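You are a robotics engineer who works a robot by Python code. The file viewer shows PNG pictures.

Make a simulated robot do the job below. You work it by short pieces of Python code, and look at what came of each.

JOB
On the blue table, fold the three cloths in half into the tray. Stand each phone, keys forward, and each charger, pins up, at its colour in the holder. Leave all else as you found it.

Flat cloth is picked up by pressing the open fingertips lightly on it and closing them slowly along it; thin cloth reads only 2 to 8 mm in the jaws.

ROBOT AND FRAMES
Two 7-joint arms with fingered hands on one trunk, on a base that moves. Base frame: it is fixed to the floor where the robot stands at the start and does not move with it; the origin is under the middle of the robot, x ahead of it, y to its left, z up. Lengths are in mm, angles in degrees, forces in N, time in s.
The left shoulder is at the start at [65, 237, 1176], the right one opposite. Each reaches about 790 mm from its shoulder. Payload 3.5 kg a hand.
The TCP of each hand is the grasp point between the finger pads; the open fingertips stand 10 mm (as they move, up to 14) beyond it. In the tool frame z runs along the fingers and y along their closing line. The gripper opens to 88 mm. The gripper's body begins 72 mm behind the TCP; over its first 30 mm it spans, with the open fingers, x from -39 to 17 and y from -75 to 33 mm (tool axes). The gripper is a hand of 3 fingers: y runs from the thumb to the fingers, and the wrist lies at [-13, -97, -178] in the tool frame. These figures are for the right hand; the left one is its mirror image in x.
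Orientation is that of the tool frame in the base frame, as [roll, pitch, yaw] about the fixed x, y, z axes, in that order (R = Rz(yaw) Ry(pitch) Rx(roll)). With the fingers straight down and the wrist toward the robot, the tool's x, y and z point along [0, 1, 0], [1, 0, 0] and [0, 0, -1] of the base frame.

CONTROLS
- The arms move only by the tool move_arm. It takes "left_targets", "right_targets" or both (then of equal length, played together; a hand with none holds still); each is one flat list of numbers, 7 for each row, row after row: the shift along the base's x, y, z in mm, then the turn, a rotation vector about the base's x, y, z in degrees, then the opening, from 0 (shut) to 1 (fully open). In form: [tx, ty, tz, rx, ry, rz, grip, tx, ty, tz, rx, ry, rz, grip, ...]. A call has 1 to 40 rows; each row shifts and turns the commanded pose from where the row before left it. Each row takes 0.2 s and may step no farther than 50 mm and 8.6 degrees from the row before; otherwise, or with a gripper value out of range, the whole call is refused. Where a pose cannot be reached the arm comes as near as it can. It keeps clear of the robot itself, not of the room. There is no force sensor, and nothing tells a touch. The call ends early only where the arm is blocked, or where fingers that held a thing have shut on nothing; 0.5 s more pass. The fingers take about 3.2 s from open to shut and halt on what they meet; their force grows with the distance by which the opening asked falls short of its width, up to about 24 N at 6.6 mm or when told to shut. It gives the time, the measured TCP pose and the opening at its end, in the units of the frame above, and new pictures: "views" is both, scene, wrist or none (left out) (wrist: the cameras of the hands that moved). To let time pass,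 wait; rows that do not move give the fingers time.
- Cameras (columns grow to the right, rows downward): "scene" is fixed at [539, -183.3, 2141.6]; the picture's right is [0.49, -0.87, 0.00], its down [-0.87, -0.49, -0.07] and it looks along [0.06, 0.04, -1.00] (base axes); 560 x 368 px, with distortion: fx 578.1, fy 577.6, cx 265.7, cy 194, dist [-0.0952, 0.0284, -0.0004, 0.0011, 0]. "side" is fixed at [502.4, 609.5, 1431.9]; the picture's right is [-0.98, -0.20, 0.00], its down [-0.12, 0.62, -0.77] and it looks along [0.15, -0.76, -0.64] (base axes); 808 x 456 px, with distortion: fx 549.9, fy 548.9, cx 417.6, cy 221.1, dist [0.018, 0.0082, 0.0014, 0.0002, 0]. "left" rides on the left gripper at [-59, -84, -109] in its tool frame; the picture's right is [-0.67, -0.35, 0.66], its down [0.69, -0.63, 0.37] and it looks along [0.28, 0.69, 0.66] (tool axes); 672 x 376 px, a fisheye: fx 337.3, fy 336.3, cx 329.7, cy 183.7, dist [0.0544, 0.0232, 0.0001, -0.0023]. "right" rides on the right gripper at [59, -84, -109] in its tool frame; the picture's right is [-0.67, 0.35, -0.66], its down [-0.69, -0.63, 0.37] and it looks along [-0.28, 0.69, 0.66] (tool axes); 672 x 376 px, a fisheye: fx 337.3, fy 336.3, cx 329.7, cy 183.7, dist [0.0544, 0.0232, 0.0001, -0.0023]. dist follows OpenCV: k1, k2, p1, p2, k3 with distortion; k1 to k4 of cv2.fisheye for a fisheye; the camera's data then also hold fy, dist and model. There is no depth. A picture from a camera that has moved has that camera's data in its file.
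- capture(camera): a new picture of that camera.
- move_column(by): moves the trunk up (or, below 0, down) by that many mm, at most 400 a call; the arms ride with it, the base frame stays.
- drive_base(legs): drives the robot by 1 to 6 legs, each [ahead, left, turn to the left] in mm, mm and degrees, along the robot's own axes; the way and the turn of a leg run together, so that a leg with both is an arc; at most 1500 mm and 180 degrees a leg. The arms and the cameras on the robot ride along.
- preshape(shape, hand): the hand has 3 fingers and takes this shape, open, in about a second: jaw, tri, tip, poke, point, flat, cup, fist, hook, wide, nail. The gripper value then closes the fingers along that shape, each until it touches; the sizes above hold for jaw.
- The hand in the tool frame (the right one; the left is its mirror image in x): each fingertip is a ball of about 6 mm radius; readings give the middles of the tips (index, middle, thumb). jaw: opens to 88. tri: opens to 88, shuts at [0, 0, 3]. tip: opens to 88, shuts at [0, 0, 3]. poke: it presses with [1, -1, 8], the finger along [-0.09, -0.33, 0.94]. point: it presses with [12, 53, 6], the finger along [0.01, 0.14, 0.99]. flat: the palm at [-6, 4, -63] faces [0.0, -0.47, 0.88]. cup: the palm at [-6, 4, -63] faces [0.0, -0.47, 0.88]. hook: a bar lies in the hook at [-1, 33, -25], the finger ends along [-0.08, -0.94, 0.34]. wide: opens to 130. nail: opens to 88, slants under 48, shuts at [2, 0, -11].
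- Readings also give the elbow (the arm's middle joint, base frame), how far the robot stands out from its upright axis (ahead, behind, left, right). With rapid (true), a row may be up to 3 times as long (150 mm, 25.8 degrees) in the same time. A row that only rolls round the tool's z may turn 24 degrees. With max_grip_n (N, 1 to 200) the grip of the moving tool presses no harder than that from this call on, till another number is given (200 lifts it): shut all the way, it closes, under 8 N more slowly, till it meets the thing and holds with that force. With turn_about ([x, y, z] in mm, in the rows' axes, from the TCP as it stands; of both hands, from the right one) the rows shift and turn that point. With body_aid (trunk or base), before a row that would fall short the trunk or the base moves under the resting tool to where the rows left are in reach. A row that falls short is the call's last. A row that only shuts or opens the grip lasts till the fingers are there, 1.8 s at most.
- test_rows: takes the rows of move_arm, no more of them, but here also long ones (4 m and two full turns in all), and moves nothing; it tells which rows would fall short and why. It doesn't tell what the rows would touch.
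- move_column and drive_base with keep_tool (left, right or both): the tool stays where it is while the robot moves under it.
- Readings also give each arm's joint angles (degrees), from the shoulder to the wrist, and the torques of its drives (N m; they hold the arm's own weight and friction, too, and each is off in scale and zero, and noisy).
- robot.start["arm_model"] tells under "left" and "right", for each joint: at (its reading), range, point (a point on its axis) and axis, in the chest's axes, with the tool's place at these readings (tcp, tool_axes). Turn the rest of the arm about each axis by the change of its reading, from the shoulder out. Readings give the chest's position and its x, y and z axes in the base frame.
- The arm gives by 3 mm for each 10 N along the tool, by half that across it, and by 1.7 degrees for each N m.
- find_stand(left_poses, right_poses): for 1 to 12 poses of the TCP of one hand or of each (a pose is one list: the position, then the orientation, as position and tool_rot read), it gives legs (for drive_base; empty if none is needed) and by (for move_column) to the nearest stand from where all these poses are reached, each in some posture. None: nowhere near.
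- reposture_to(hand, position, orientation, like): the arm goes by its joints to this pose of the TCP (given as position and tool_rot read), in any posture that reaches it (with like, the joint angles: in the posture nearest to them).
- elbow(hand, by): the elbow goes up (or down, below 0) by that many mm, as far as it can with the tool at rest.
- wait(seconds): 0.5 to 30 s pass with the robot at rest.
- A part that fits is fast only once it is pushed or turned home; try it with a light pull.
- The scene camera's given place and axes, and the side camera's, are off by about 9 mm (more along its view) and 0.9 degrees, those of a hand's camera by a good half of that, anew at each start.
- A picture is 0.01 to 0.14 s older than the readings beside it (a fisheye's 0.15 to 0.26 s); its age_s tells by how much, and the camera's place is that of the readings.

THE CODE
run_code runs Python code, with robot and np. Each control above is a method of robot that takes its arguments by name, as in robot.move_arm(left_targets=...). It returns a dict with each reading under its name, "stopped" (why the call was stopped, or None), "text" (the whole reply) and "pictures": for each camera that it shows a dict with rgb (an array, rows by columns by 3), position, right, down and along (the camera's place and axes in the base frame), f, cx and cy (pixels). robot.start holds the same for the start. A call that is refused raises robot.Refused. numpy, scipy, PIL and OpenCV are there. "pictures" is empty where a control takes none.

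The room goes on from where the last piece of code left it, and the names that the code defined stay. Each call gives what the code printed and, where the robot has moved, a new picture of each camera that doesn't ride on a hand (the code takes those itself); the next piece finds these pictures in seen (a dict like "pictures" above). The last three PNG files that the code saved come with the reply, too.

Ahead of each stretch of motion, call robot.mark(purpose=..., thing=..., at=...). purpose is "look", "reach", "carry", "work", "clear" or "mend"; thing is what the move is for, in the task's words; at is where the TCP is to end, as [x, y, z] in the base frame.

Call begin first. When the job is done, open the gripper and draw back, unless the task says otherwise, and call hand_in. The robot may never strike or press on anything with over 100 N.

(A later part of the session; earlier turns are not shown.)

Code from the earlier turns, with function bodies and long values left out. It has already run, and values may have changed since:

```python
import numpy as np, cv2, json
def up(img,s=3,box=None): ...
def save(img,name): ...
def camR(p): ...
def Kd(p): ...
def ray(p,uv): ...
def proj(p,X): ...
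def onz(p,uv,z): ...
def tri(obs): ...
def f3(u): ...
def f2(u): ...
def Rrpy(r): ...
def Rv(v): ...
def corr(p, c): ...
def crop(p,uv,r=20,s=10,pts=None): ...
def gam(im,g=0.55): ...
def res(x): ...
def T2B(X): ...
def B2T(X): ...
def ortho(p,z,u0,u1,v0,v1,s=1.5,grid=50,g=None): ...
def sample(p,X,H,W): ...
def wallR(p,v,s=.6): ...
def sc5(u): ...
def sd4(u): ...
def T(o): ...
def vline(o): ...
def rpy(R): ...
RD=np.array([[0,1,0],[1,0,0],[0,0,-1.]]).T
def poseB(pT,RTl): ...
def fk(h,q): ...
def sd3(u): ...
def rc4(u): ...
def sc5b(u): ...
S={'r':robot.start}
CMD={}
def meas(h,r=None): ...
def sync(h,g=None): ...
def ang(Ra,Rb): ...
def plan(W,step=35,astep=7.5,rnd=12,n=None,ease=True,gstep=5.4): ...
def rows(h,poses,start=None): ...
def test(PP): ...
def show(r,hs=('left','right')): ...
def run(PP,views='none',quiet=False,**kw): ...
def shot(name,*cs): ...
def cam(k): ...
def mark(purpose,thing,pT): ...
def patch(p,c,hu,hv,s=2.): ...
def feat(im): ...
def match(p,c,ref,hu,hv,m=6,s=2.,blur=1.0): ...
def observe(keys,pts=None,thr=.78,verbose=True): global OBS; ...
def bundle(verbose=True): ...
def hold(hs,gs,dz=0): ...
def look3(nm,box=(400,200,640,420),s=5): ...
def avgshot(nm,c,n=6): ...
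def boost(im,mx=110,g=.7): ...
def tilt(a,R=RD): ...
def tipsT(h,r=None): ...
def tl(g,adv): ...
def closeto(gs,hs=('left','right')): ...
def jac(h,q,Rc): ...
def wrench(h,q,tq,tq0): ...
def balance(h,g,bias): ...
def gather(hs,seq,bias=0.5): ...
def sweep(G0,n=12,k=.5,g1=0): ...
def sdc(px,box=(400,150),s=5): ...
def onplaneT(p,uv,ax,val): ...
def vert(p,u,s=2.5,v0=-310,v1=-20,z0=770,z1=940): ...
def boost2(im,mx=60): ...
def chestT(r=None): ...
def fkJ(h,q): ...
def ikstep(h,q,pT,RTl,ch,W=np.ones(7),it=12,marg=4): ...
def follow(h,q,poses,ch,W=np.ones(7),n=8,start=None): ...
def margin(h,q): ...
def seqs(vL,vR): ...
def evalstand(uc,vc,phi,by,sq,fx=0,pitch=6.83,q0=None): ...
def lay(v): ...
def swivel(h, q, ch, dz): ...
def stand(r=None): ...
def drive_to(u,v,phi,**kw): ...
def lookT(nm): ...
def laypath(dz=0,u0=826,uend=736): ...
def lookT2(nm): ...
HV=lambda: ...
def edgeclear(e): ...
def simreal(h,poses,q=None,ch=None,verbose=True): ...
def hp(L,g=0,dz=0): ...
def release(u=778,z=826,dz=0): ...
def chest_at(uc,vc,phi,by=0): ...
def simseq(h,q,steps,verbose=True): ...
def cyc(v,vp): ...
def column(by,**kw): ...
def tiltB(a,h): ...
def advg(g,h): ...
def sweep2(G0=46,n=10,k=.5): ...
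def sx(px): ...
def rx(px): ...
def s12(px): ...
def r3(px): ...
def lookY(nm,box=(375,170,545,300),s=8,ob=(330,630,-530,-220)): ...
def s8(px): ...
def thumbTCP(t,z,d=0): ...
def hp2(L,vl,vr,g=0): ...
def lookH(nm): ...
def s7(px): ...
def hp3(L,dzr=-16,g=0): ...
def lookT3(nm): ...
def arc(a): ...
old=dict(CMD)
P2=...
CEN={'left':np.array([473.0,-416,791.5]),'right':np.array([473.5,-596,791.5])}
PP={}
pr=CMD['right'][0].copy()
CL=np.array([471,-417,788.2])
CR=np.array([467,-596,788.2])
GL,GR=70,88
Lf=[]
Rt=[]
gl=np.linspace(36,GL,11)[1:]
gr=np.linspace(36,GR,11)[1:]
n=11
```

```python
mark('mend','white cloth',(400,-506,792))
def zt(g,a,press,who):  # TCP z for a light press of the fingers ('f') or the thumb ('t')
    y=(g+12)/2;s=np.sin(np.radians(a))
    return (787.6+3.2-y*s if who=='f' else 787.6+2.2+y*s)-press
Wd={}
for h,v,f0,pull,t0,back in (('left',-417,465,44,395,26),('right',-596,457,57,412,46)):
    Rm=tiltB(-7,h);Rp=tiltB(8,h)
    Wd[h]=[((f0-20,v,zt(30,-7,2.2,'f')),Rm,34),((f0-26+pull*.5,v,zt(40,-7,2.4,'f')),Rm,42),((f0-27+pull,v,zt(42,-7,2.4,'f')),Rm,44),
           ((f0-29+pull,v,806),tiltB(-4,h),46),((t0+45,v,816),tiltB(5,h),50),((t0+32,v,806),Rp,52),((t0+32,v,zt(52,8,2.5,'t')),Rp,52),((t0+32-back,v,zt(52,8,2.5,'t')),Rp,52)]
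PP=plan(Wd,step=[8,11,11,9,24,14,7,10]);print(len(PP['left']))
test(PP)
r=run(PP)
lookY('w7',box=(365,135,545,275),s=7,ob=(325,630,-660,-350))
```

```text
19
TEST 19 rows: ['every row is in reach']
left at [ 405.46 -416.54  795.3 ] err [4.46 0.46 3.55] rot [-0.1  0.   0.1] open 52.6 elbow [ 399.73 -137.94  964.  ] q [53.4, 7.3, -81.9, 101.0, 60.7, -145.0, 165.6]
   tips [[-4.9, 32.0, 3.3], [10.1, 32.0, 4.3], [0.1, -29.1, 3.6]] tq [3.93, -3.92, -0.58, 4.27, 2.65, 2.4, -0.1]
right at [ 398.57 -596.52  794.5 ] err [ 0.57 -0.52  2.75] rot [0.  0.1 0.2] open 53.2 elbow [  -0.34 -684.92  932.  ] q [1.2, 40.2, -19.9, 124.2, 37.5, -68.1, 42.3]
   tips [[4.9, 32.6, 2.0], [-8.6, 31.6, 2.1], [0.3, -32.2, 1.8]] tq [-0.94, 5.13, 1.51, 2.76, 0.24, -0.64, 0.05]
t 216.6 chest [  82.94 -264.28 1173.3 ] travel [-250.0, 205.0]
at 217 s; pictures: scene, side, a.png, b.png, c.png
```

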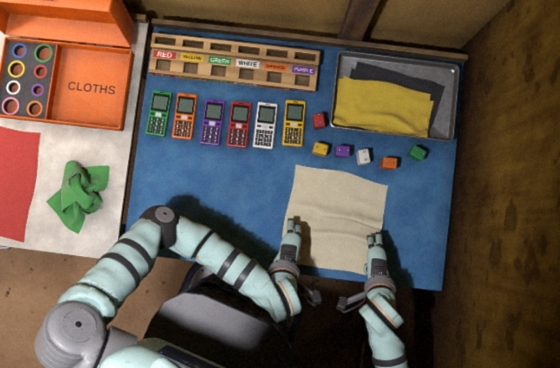

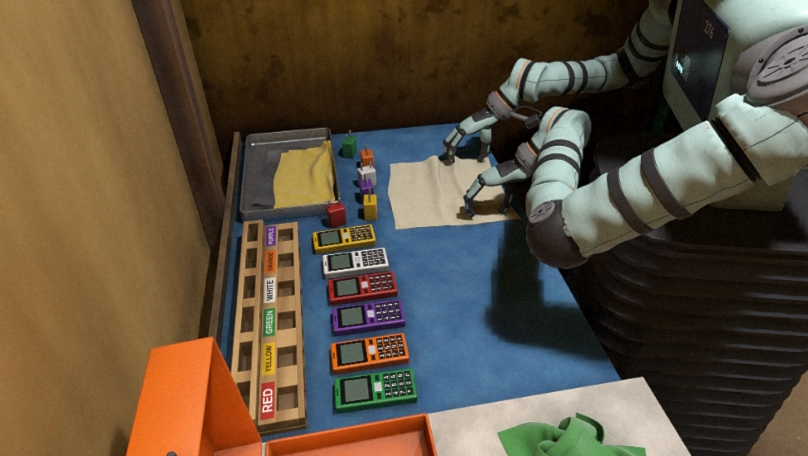

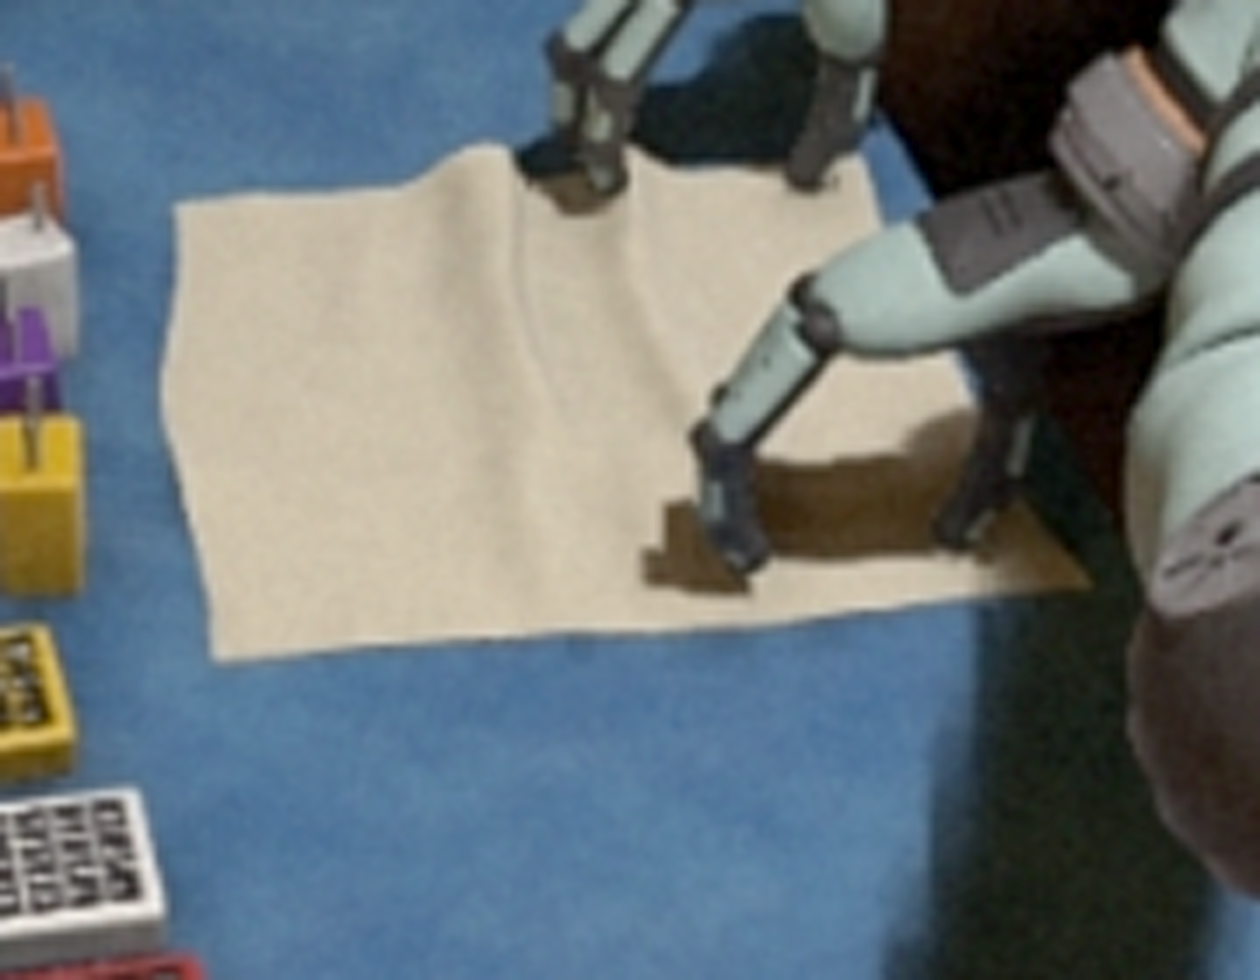

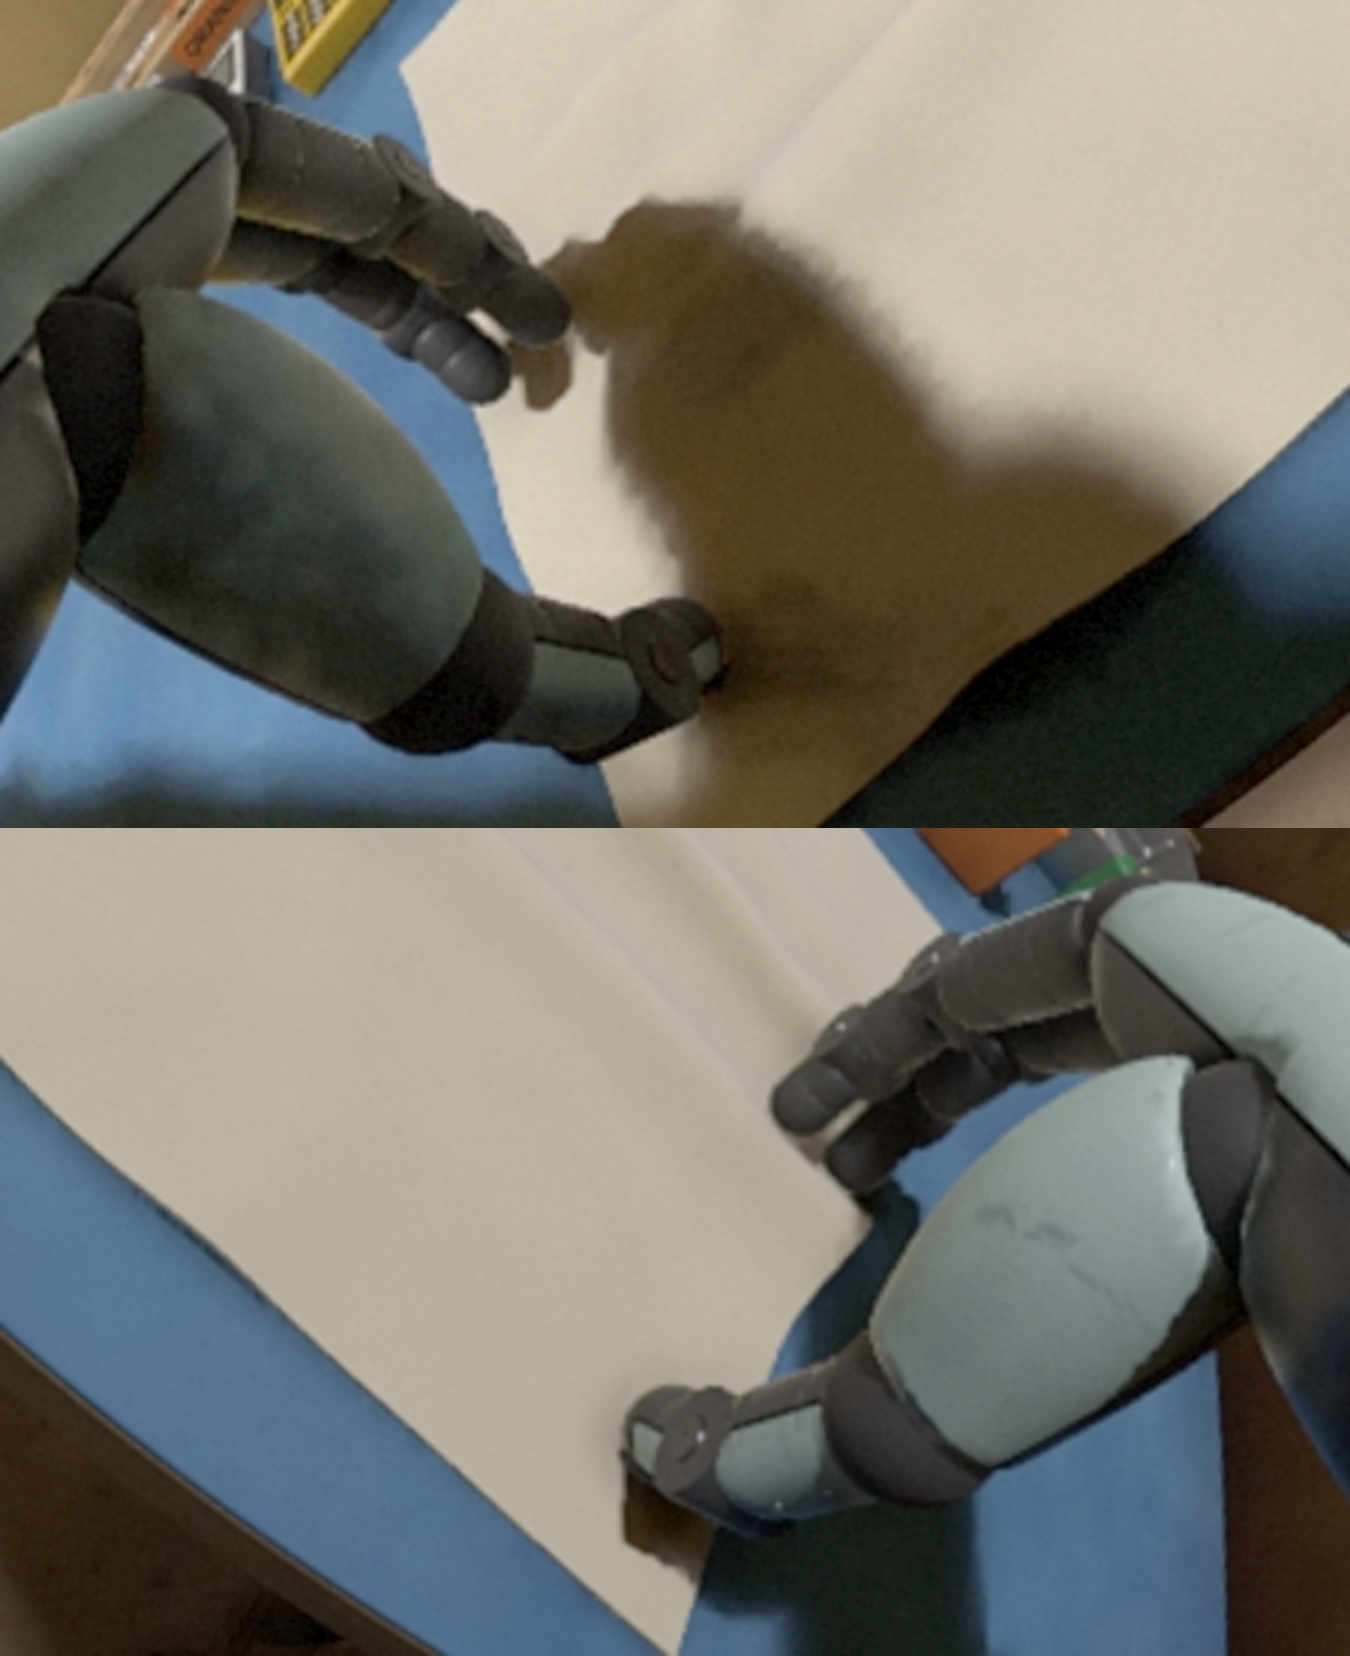

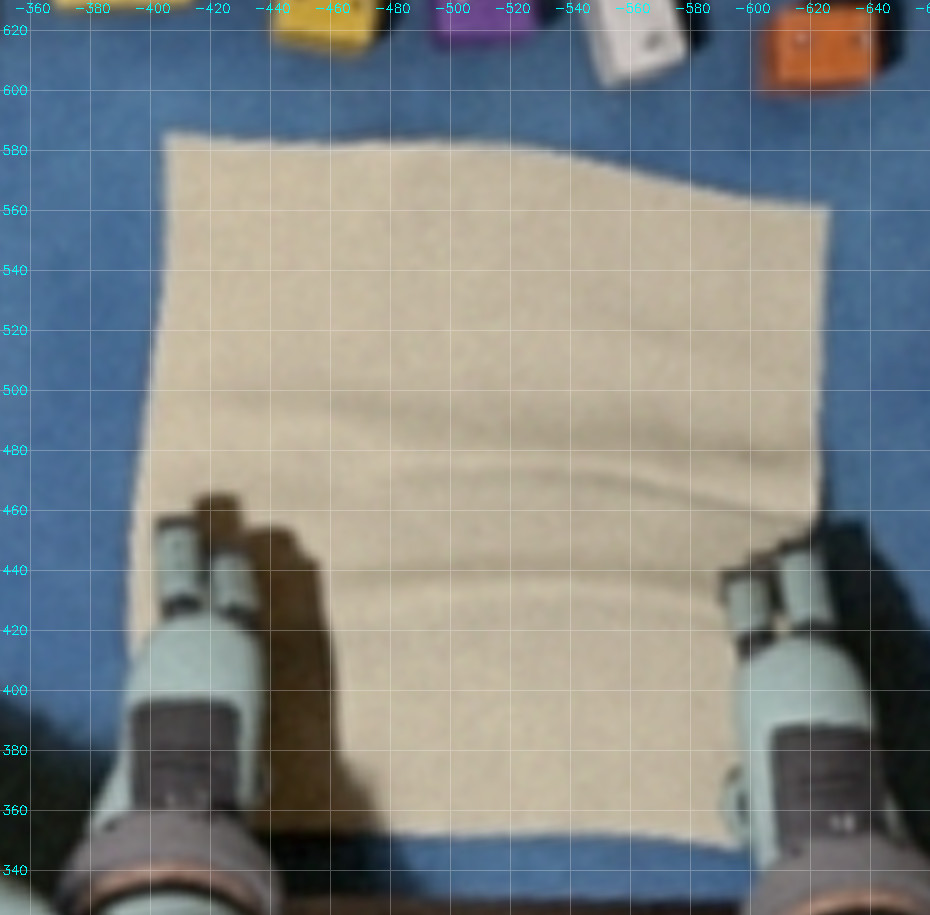

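```python
BASE={h:Rv([0,0,-2])@RD for h in CMD}
RmL,RmR=tiltB(-7,'left'),tiltB(-7,'right');zf=zt(46,-7,2.4,'f')
pl=CMD['left'][0].copy();pr=CMD['right'][0].copy()
W={'left':[(pl+[4,0,14],tiltB(7,'left'),52),((430,-418,816),tiltB(0,'left'),48),((448,-419,814),RmL,46),((450,-419,812),RmL,46),((452,-420,810),RmL,46),((453,-420,808),RmL,46),((453.5,-420,806),RmL,46)],
   'right':[(pr+[4,0,16],tiltB(7,'right'),52),((450,-599,818),tiltB(0,'right'),48),((489,-602,808),RmR,46),((490,-602,zf),RmR,46),((515,-601,zf),RmR,46),((510,-600,808),RmR,46),((457,-598,808),RmR,46)]}
PP=plan(W,step=[9,26,22,7,9,9,20]);print(len(PP['left']))
for h in W: simreal(h,W[h])
test(PP)
r=run(PP)
lookY('w8',box=(365,135,545,275),s=7,ob=(325,630,-660,-350))
```

```text
17
   l [ 405. -417.  806.] e 0 d 413 m 8 el [ 405. -138.  967.] edge 186 q [  54.    8.  -81.  102.   62. -145.  164.]
   l [ 430 -418  816] e 0 d 415 m 16 el [ 430. -131.  992.] edge 211 q [  59.   12.  -77.  102.   67. -135.  156.]
   l [ 448 -419  814] e 0 d 427 m 25 el [ 440. -124. 1002.] edge 221 q [  61.   14.  -73.   98.   70. -126.  147.]
   l [ 450 -419  812] e 0 d 429 m 26 el [ 441. -124. 1002.] edge 221 q [  61.   14.  -73.   98.   69. -125.  146.]
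   l [ 452 -420  810] e 0 d 431 m 27 el [ 440. -124. 1002.] edge 221 q [  61.   14.  -73.   97.   69. -124.  145.]
   l [ 453 -420  808] e 0 d 433 m 27 el [ 440. -124. 1002.] edge 221 q [  61.   14.  -73.   97.   68. -123.  145.]
   l [ 454. -420.  806.] e 0 d 434 m 27 el [ 440. -124. 1002.] edge 221 q [  60.   14.  -73.   97.   68. -123.  145.]
   r [ 402. -596.  808.] e 0 d 322 m 19 el [  11. -686.  931.] edge 352 q [  3.  40. -19. 125.  40. -73.  45.]
   r [ 450 -599  818] e 0 d 361 m 28 el [  86. -699.  939.] edge 291 q [ 18.  39. -22. 116.  52. -85.  50.]
   r [ 489 -602  808] e 0 d 411 m 41 el [ 143. -697.  952.] edge 253 q [ 29.  37. -26. 103.  59. -90.  50.]
   r [ 490. -602.  792.] e 0 d 419 m 43 el [ 141. -692.  947.] edge 251 q [ 28.  36. -27. 101.  56. -87.  48.]
   r [ 515. -601.  792.] e 0 d 439 m 49 el [ 164. -685.  951.] edge 238 q [ 32.  34. -28.  95.  56. -86.  46.]
   r [ 510 -600  808] e 0 d 428 m 46 el [ 162. -690.  954.] edge 241 q [ 32.  35. -27.  98.  58. -89.  49.]
   r [ 457 -598  808] e 0 d 383 m 34 el [ 115. -701.  947.] edge 272 q [ 24.  39. -25. 110.  58. -92.  52.]
TEST 17 rows: ['every row is in reach']
left at [ 454.8  -420.37  805.6 ] err [ 1.3  -0.37 -0.4 ] rot [-0.11 -0.2  -0.1 ] open 46.0 elbow [ 428.99 -119.83  988.  ] q [57.0, 13.3, -70.2, 97.1, 65.3, -125.4, 142.6]
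   tips [[-4.9, 29.2, 2.9], [8.8, 29.0, 3.3], [-0.5, -30.0, 1.7]] tq [13.45, 1.16, 4.5, 4.64, -0.33, -0.16, 0.17]
right at [ 456.89 -599.12  807.6 ] err [-0.11 -1.12 -0.4 ] rot [0.11 0.3  0.1 ] open 46.4 elbow [ 112.26 -693.    941.  ] q [22.6, 36.9, -23.3, 110.4, 58.3, -93.8, 51.2]
   tips [[4.6, 28.7, 4.5], [-9.4, 28.4, 2.8], [0.0, -29.9, 3.1]] tq [8.65, 3.71, 3.79, 4.21, -0.04, 0.28, 0.06]
t 221.0 chest [  81.59 -264.91 1173.9 ] travel [-250.0, 205.0]
at 221 s; pictures: scene, side, a.png, b.png, c.png
```

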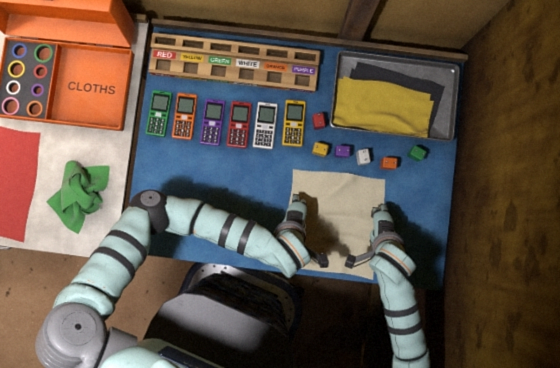

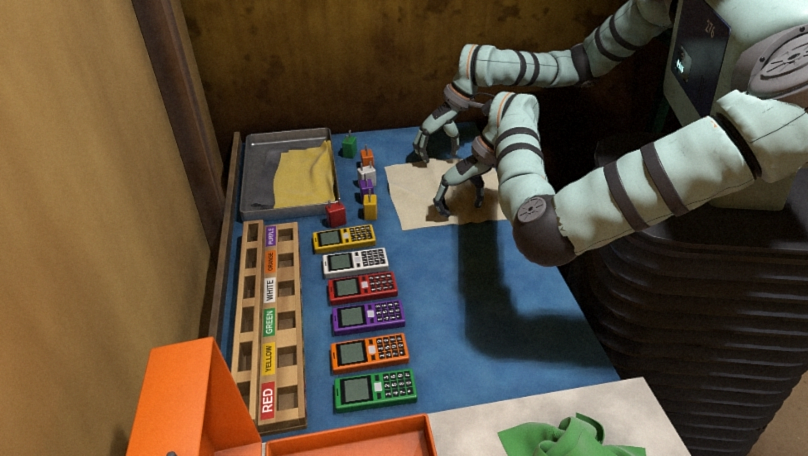

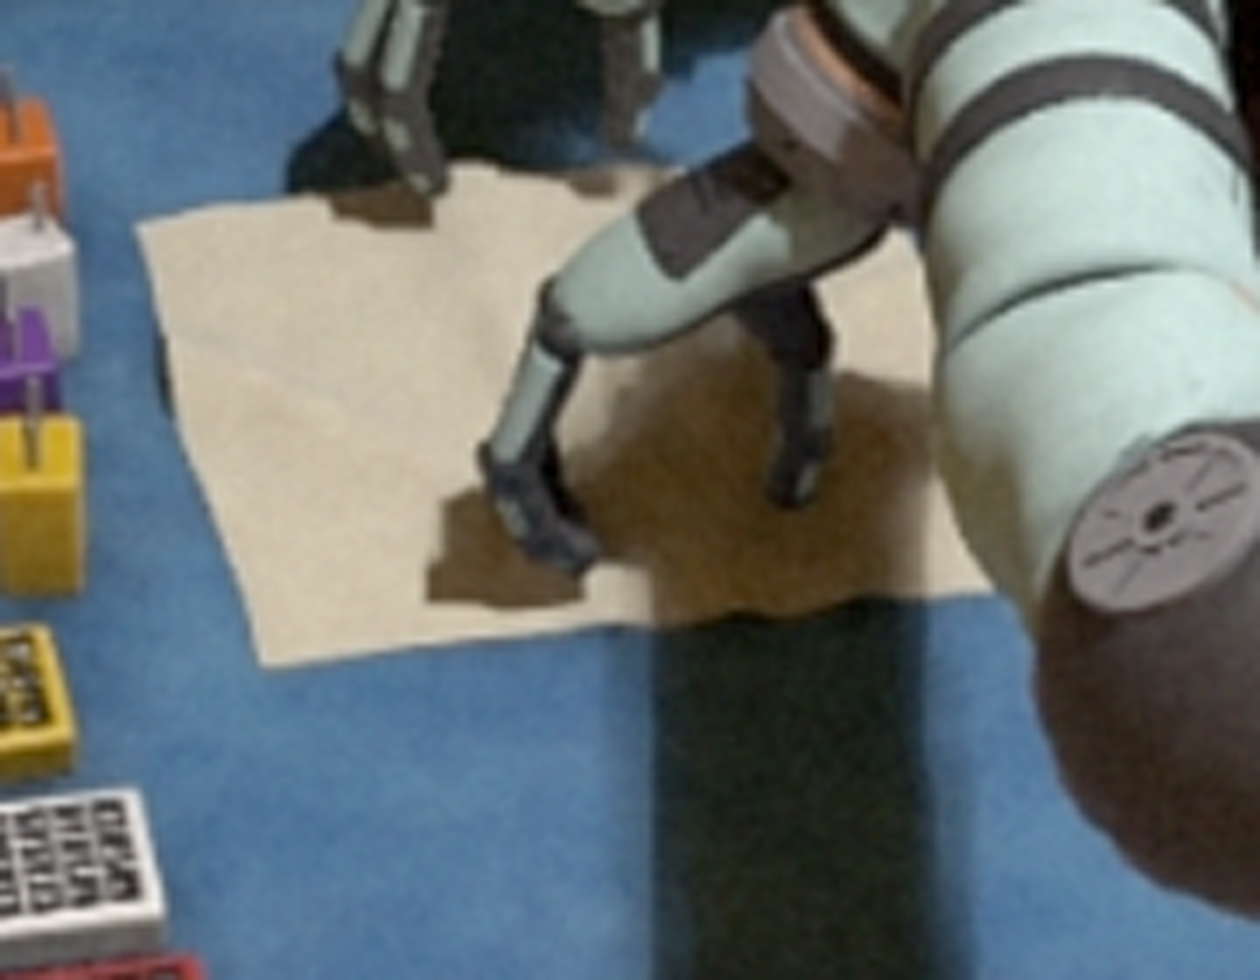

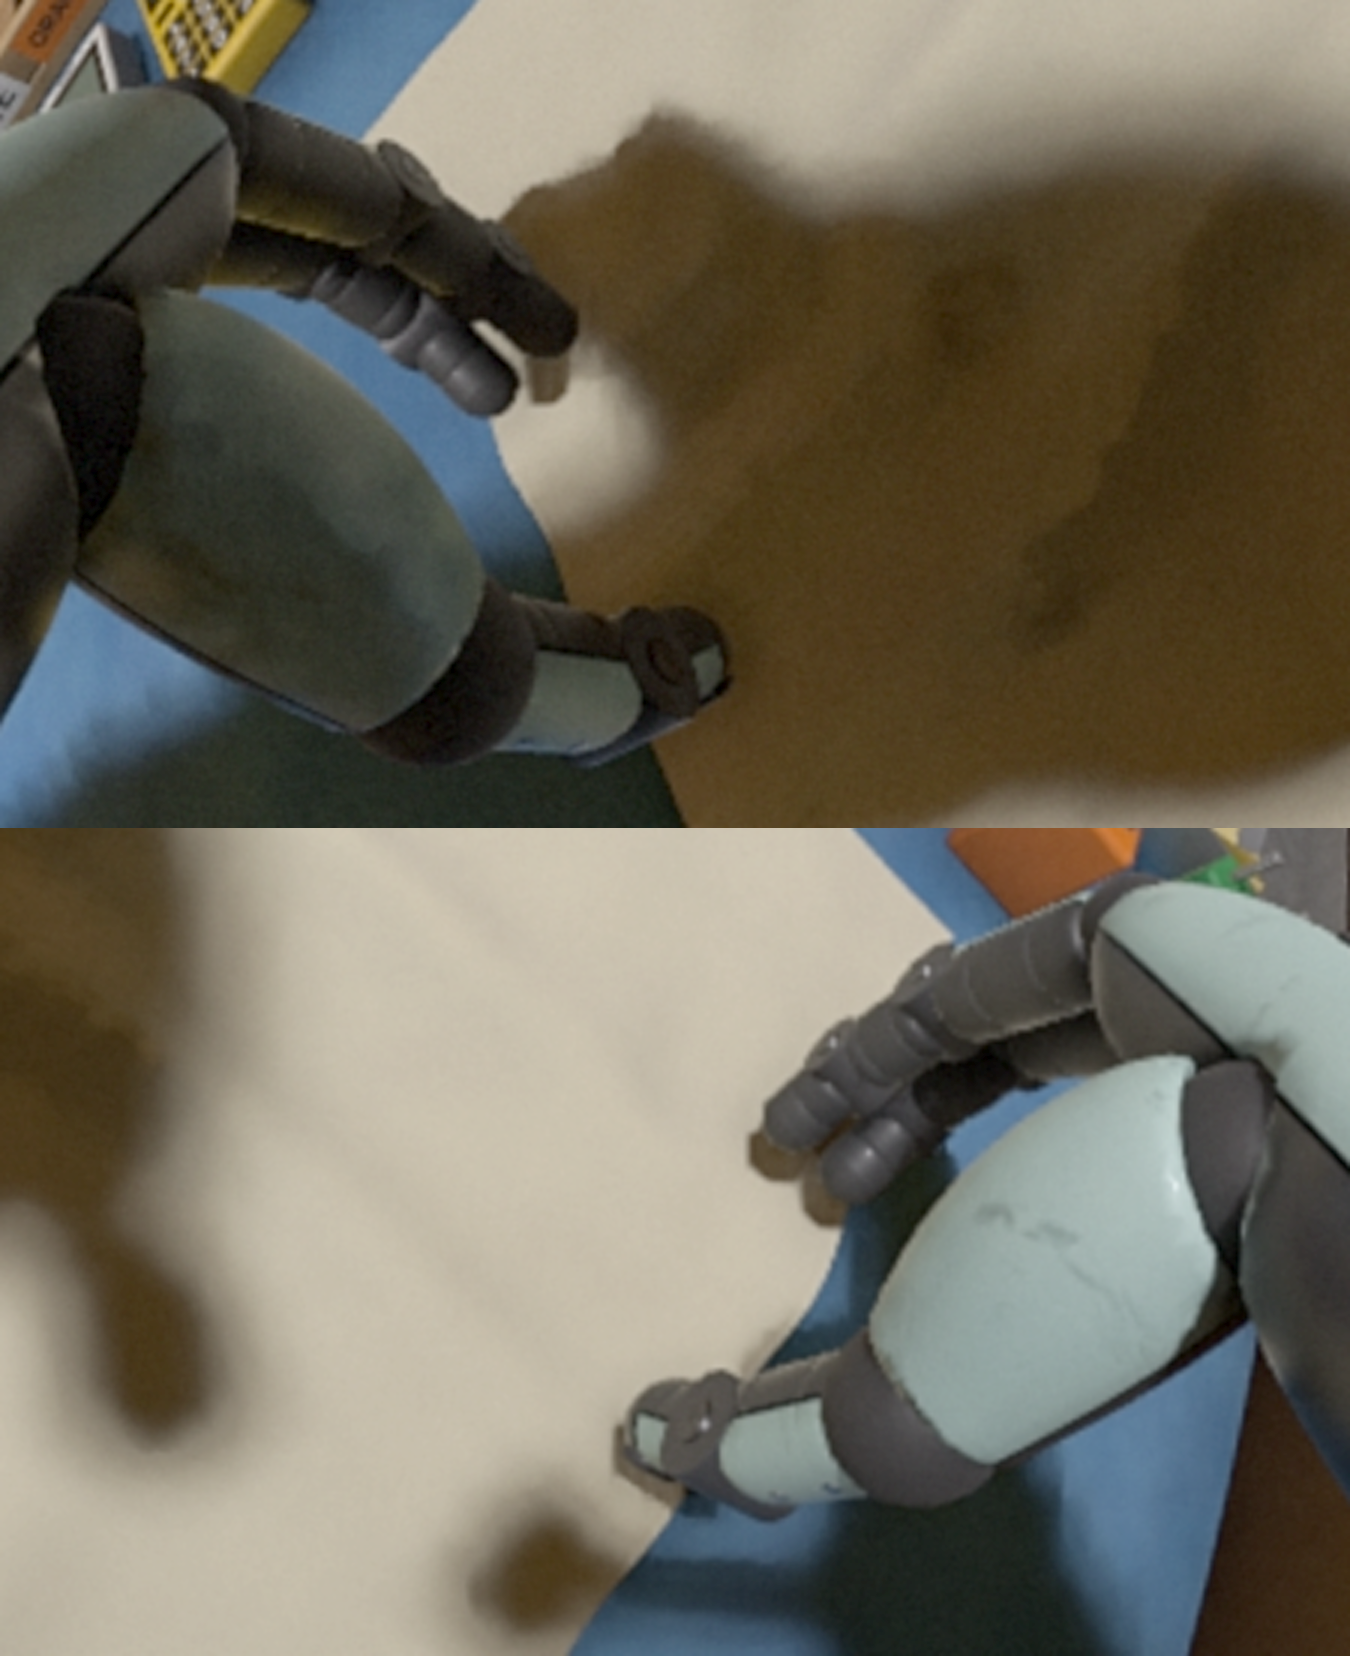

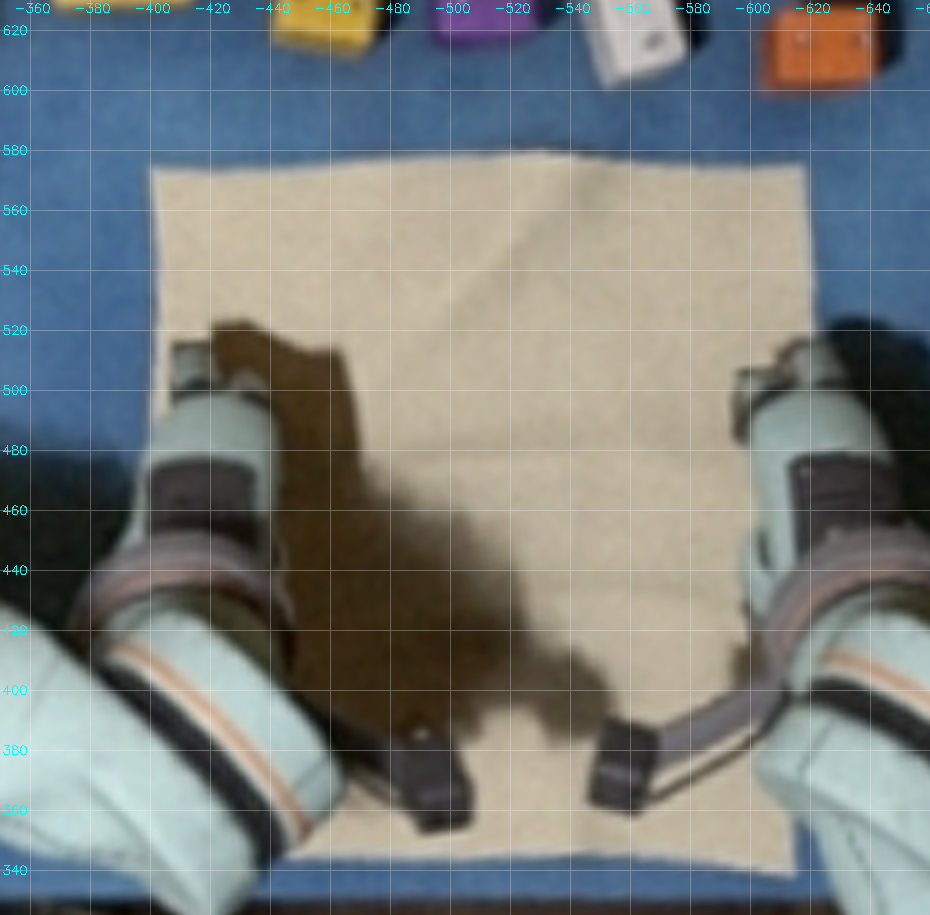

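```python
mark('work','white cloth',(420,-509,792))
CEN={'left':np.array([443.0,-421,zf]),'right':np.array([444.5,-597,zf])}
PP={}
for h in CEN:
    p0=CMD[h][0];L=[];Rm=tiltB(-7,h)
    for f,dz in ((.6,11),(1,5),(1,1.5),(1,0)):
        q=p0*(1-f)+CEN[h]*f;q[2]=CEN[h][2]+dz;L.append((q,Rm,46))
    for d in (2,7,13,19,23,25): L.append((CEN[h]+[-d,0,0],Rm,46))
    PP[h]=L
r=run(PP)
lookY('w9',box=(365,135,545,275),s=7,ob=(325,630,-660,-350))
```

```text
left at [ 420.23 -420.87  794.  ] err [2.23 0.13 2.07] rot [-0.23 -0.79  0.  ] open 43.8 elbow [ 412.36 -125.88  971.  ] q [53.7, 10.6, -72.6, 98.9, 64.0, -130.1, 148.1]
   tips [[-5.7, 30.9, 2.8], [8.8, 22.3, 3.3], [-0.5, -30.0, 1.7]] tq [8.43, 0.39, 2.76, 4.12, 1.01, 0.79, -0.02]
right at [ 420.91 -596.76  793.8 ] err [1.41 0.24 1.87] rot [ 0.08 -0.6  -0.  ] open 48.0 elbow [  73.41 -695.18  936.  ] q [15.4, 38.9, -23.0, 116.1, 54.7, -90.3, 50.9]
   tips [[4.2, 34.1, 3.8], [-9.1, 27.1, 2.9], [0.0, -29.9, 3.1]] tq [3.73, 4.12, 1.63, 1.92, 0.5, -0.85, 0.0]
t 223.5 chest [  80.86 -264.06 1174.  ] travel [-250.0, 205.0]
at 223 s; pictures: scene, side, a.png, b.png, c.png
```

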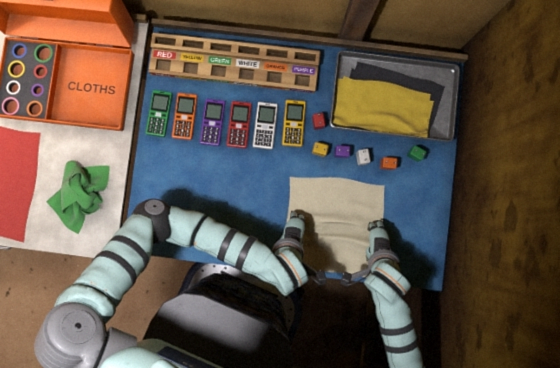

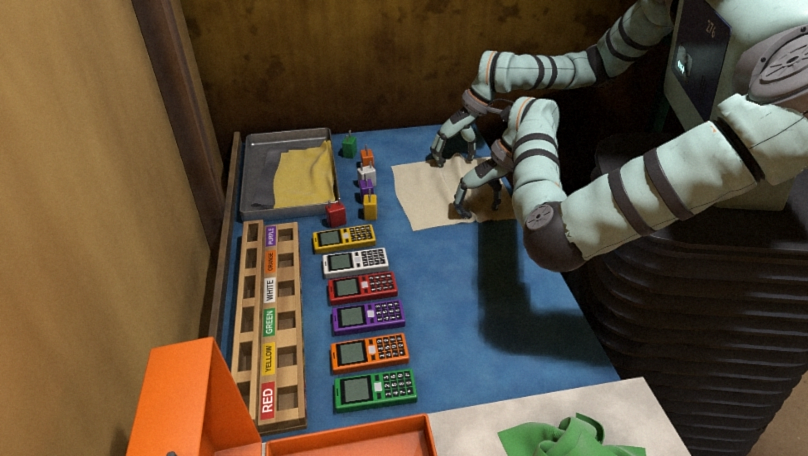

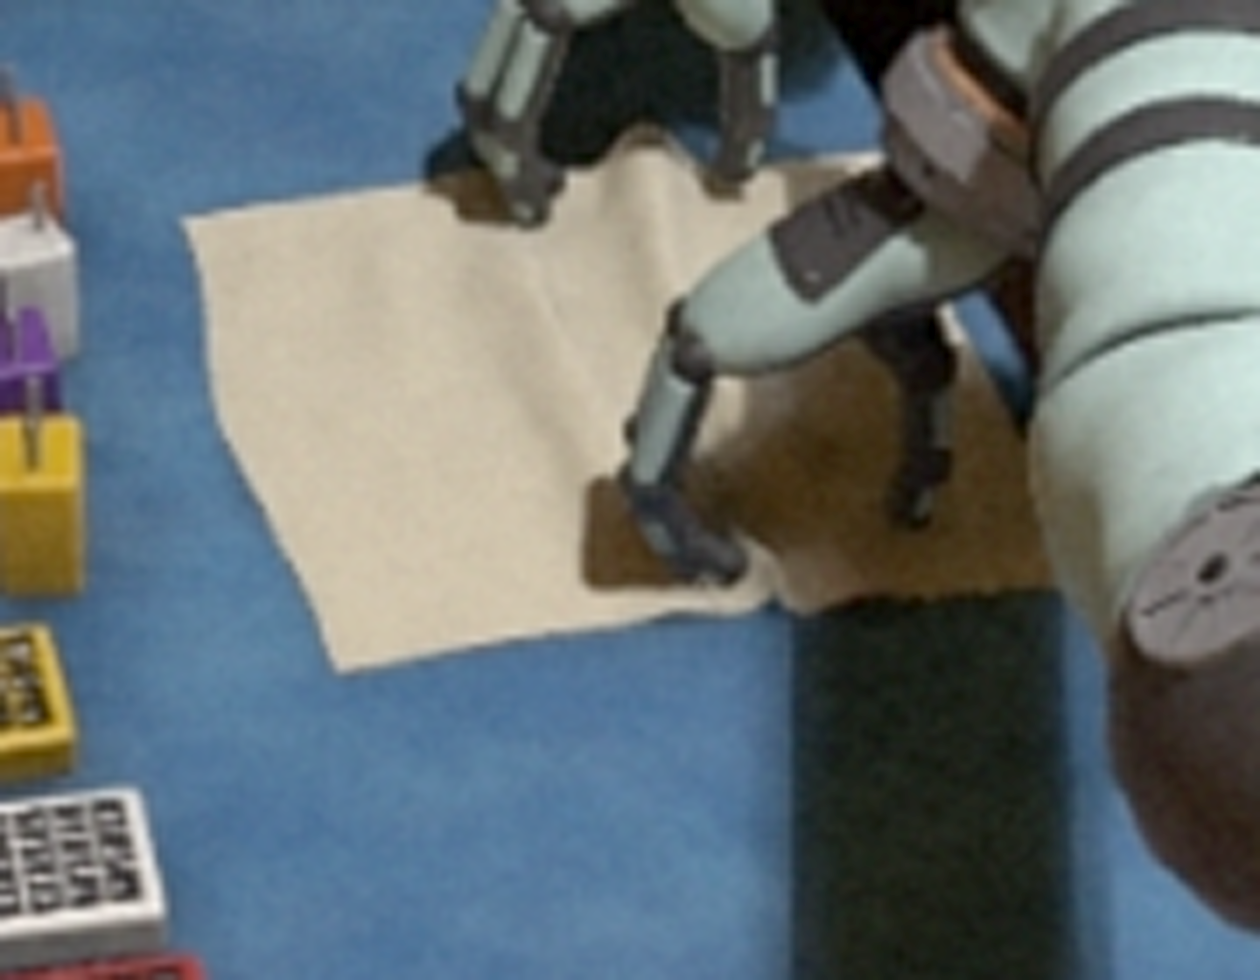

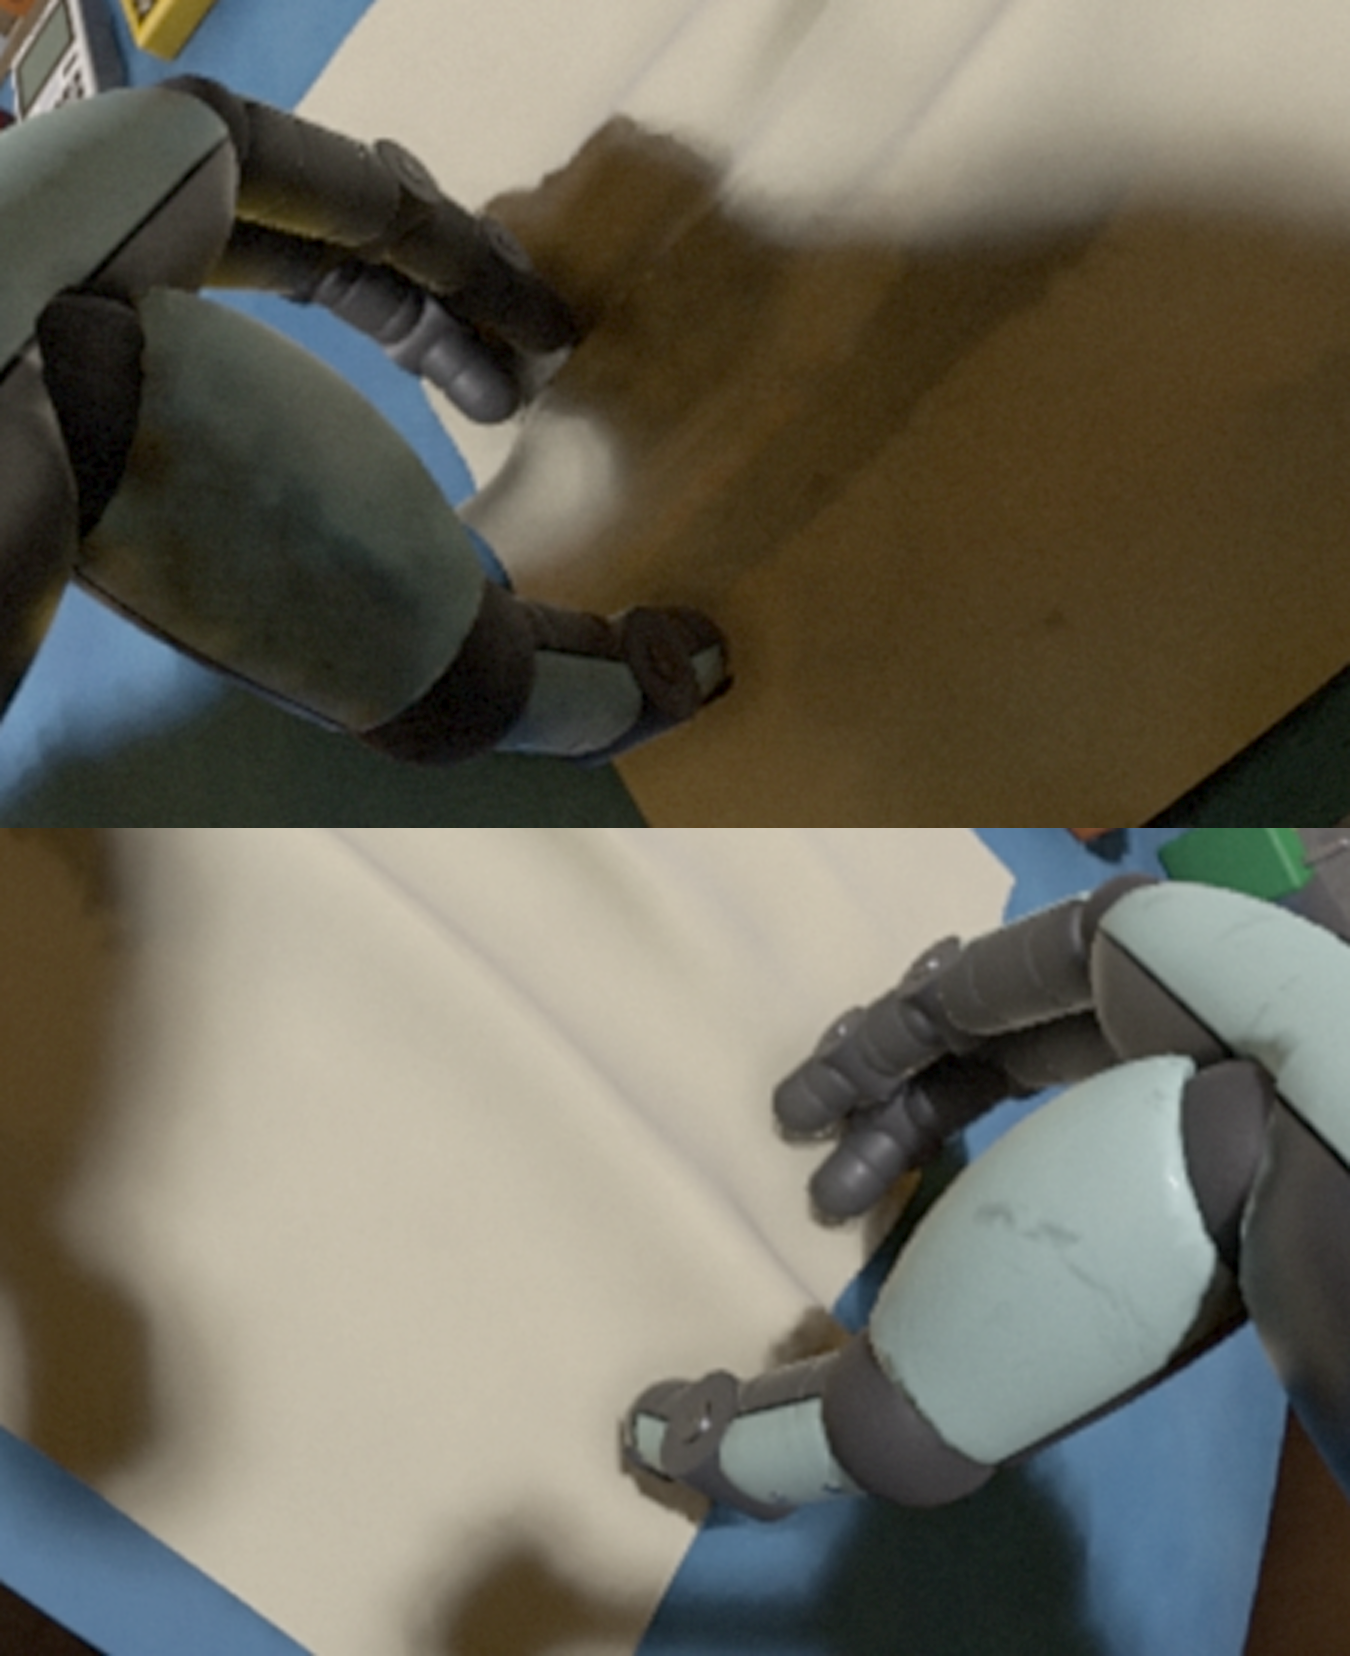

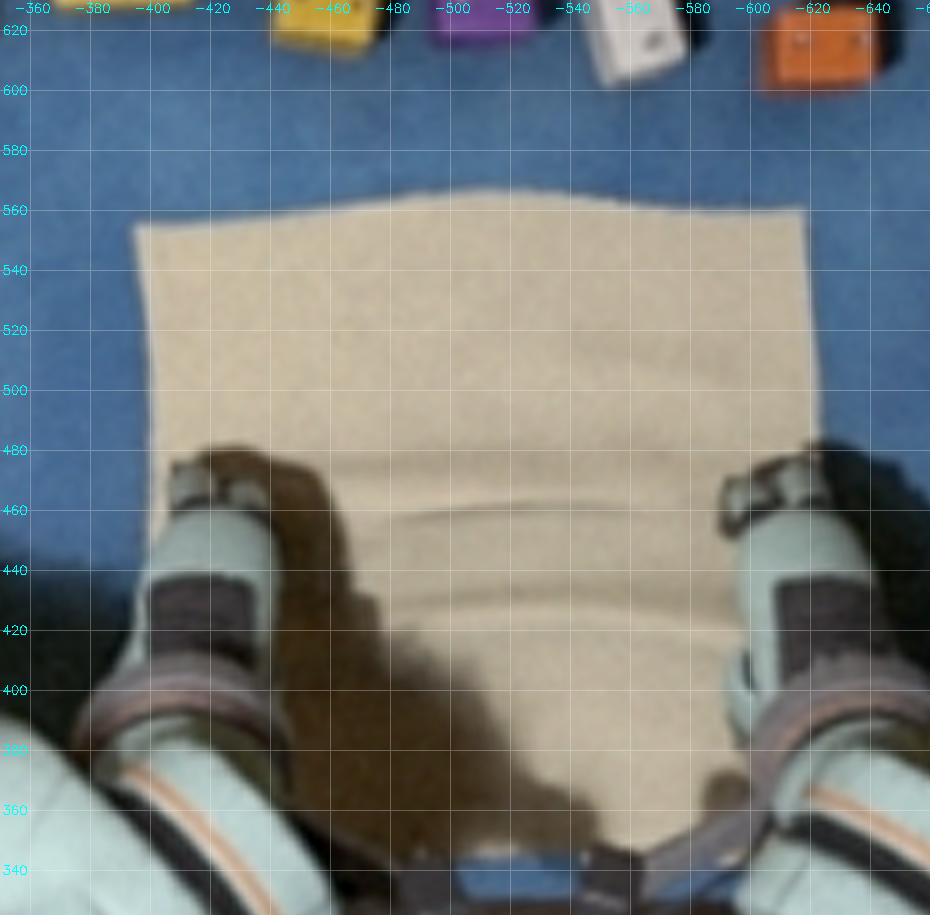

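```python
import inspect
lookY('w9b',box=(365,135,545,275),s=7,ob=(325,630,-660,-350))
show(S['r'])
```

```text
left at [ 420.23 -420.87  794.  ] err [2.23 0.13 2.07] rot [-0.23 -0.79  0.  ] open 43.8 elbow [ 412.36 -125.88  971.  ] q [53.7, 10.6, -72.6, 98.9, 64.0, -130.1, 148.1]
   tips [[-5.7, 30.9, 2.8], [8.8, 22.3, 3.3], [-0.5, -30.0, 1.7]] tq [8.43, 0.39, 2.76, 4.12, 1.01, 0.79, -0.02]
right at [ 420.91 -596.76  793.8 ] err [1.41 0.24 1.87] rot [ 0.08 -0.6  -0.  ] open 48.0 elbow [  73.41 -695.18  936.  ] q [15.4, 38.9, -23.0, 116.1, 54.7, -90.3, 50.9]
   tips [[4.2, 34.1, 3.8], [-9.1, 27.1, 2.9], [0.0, -29.9, 3.1]] tq [3.73, 4.12, 1.63, 1.92, 0.5, -0.85, 0.0]
t 223.5 chest [  80.86 -264.06 1174.  ] travel [-250.0, 205.0]
at 223 s; pictures: a.png, b.png, c.png
```

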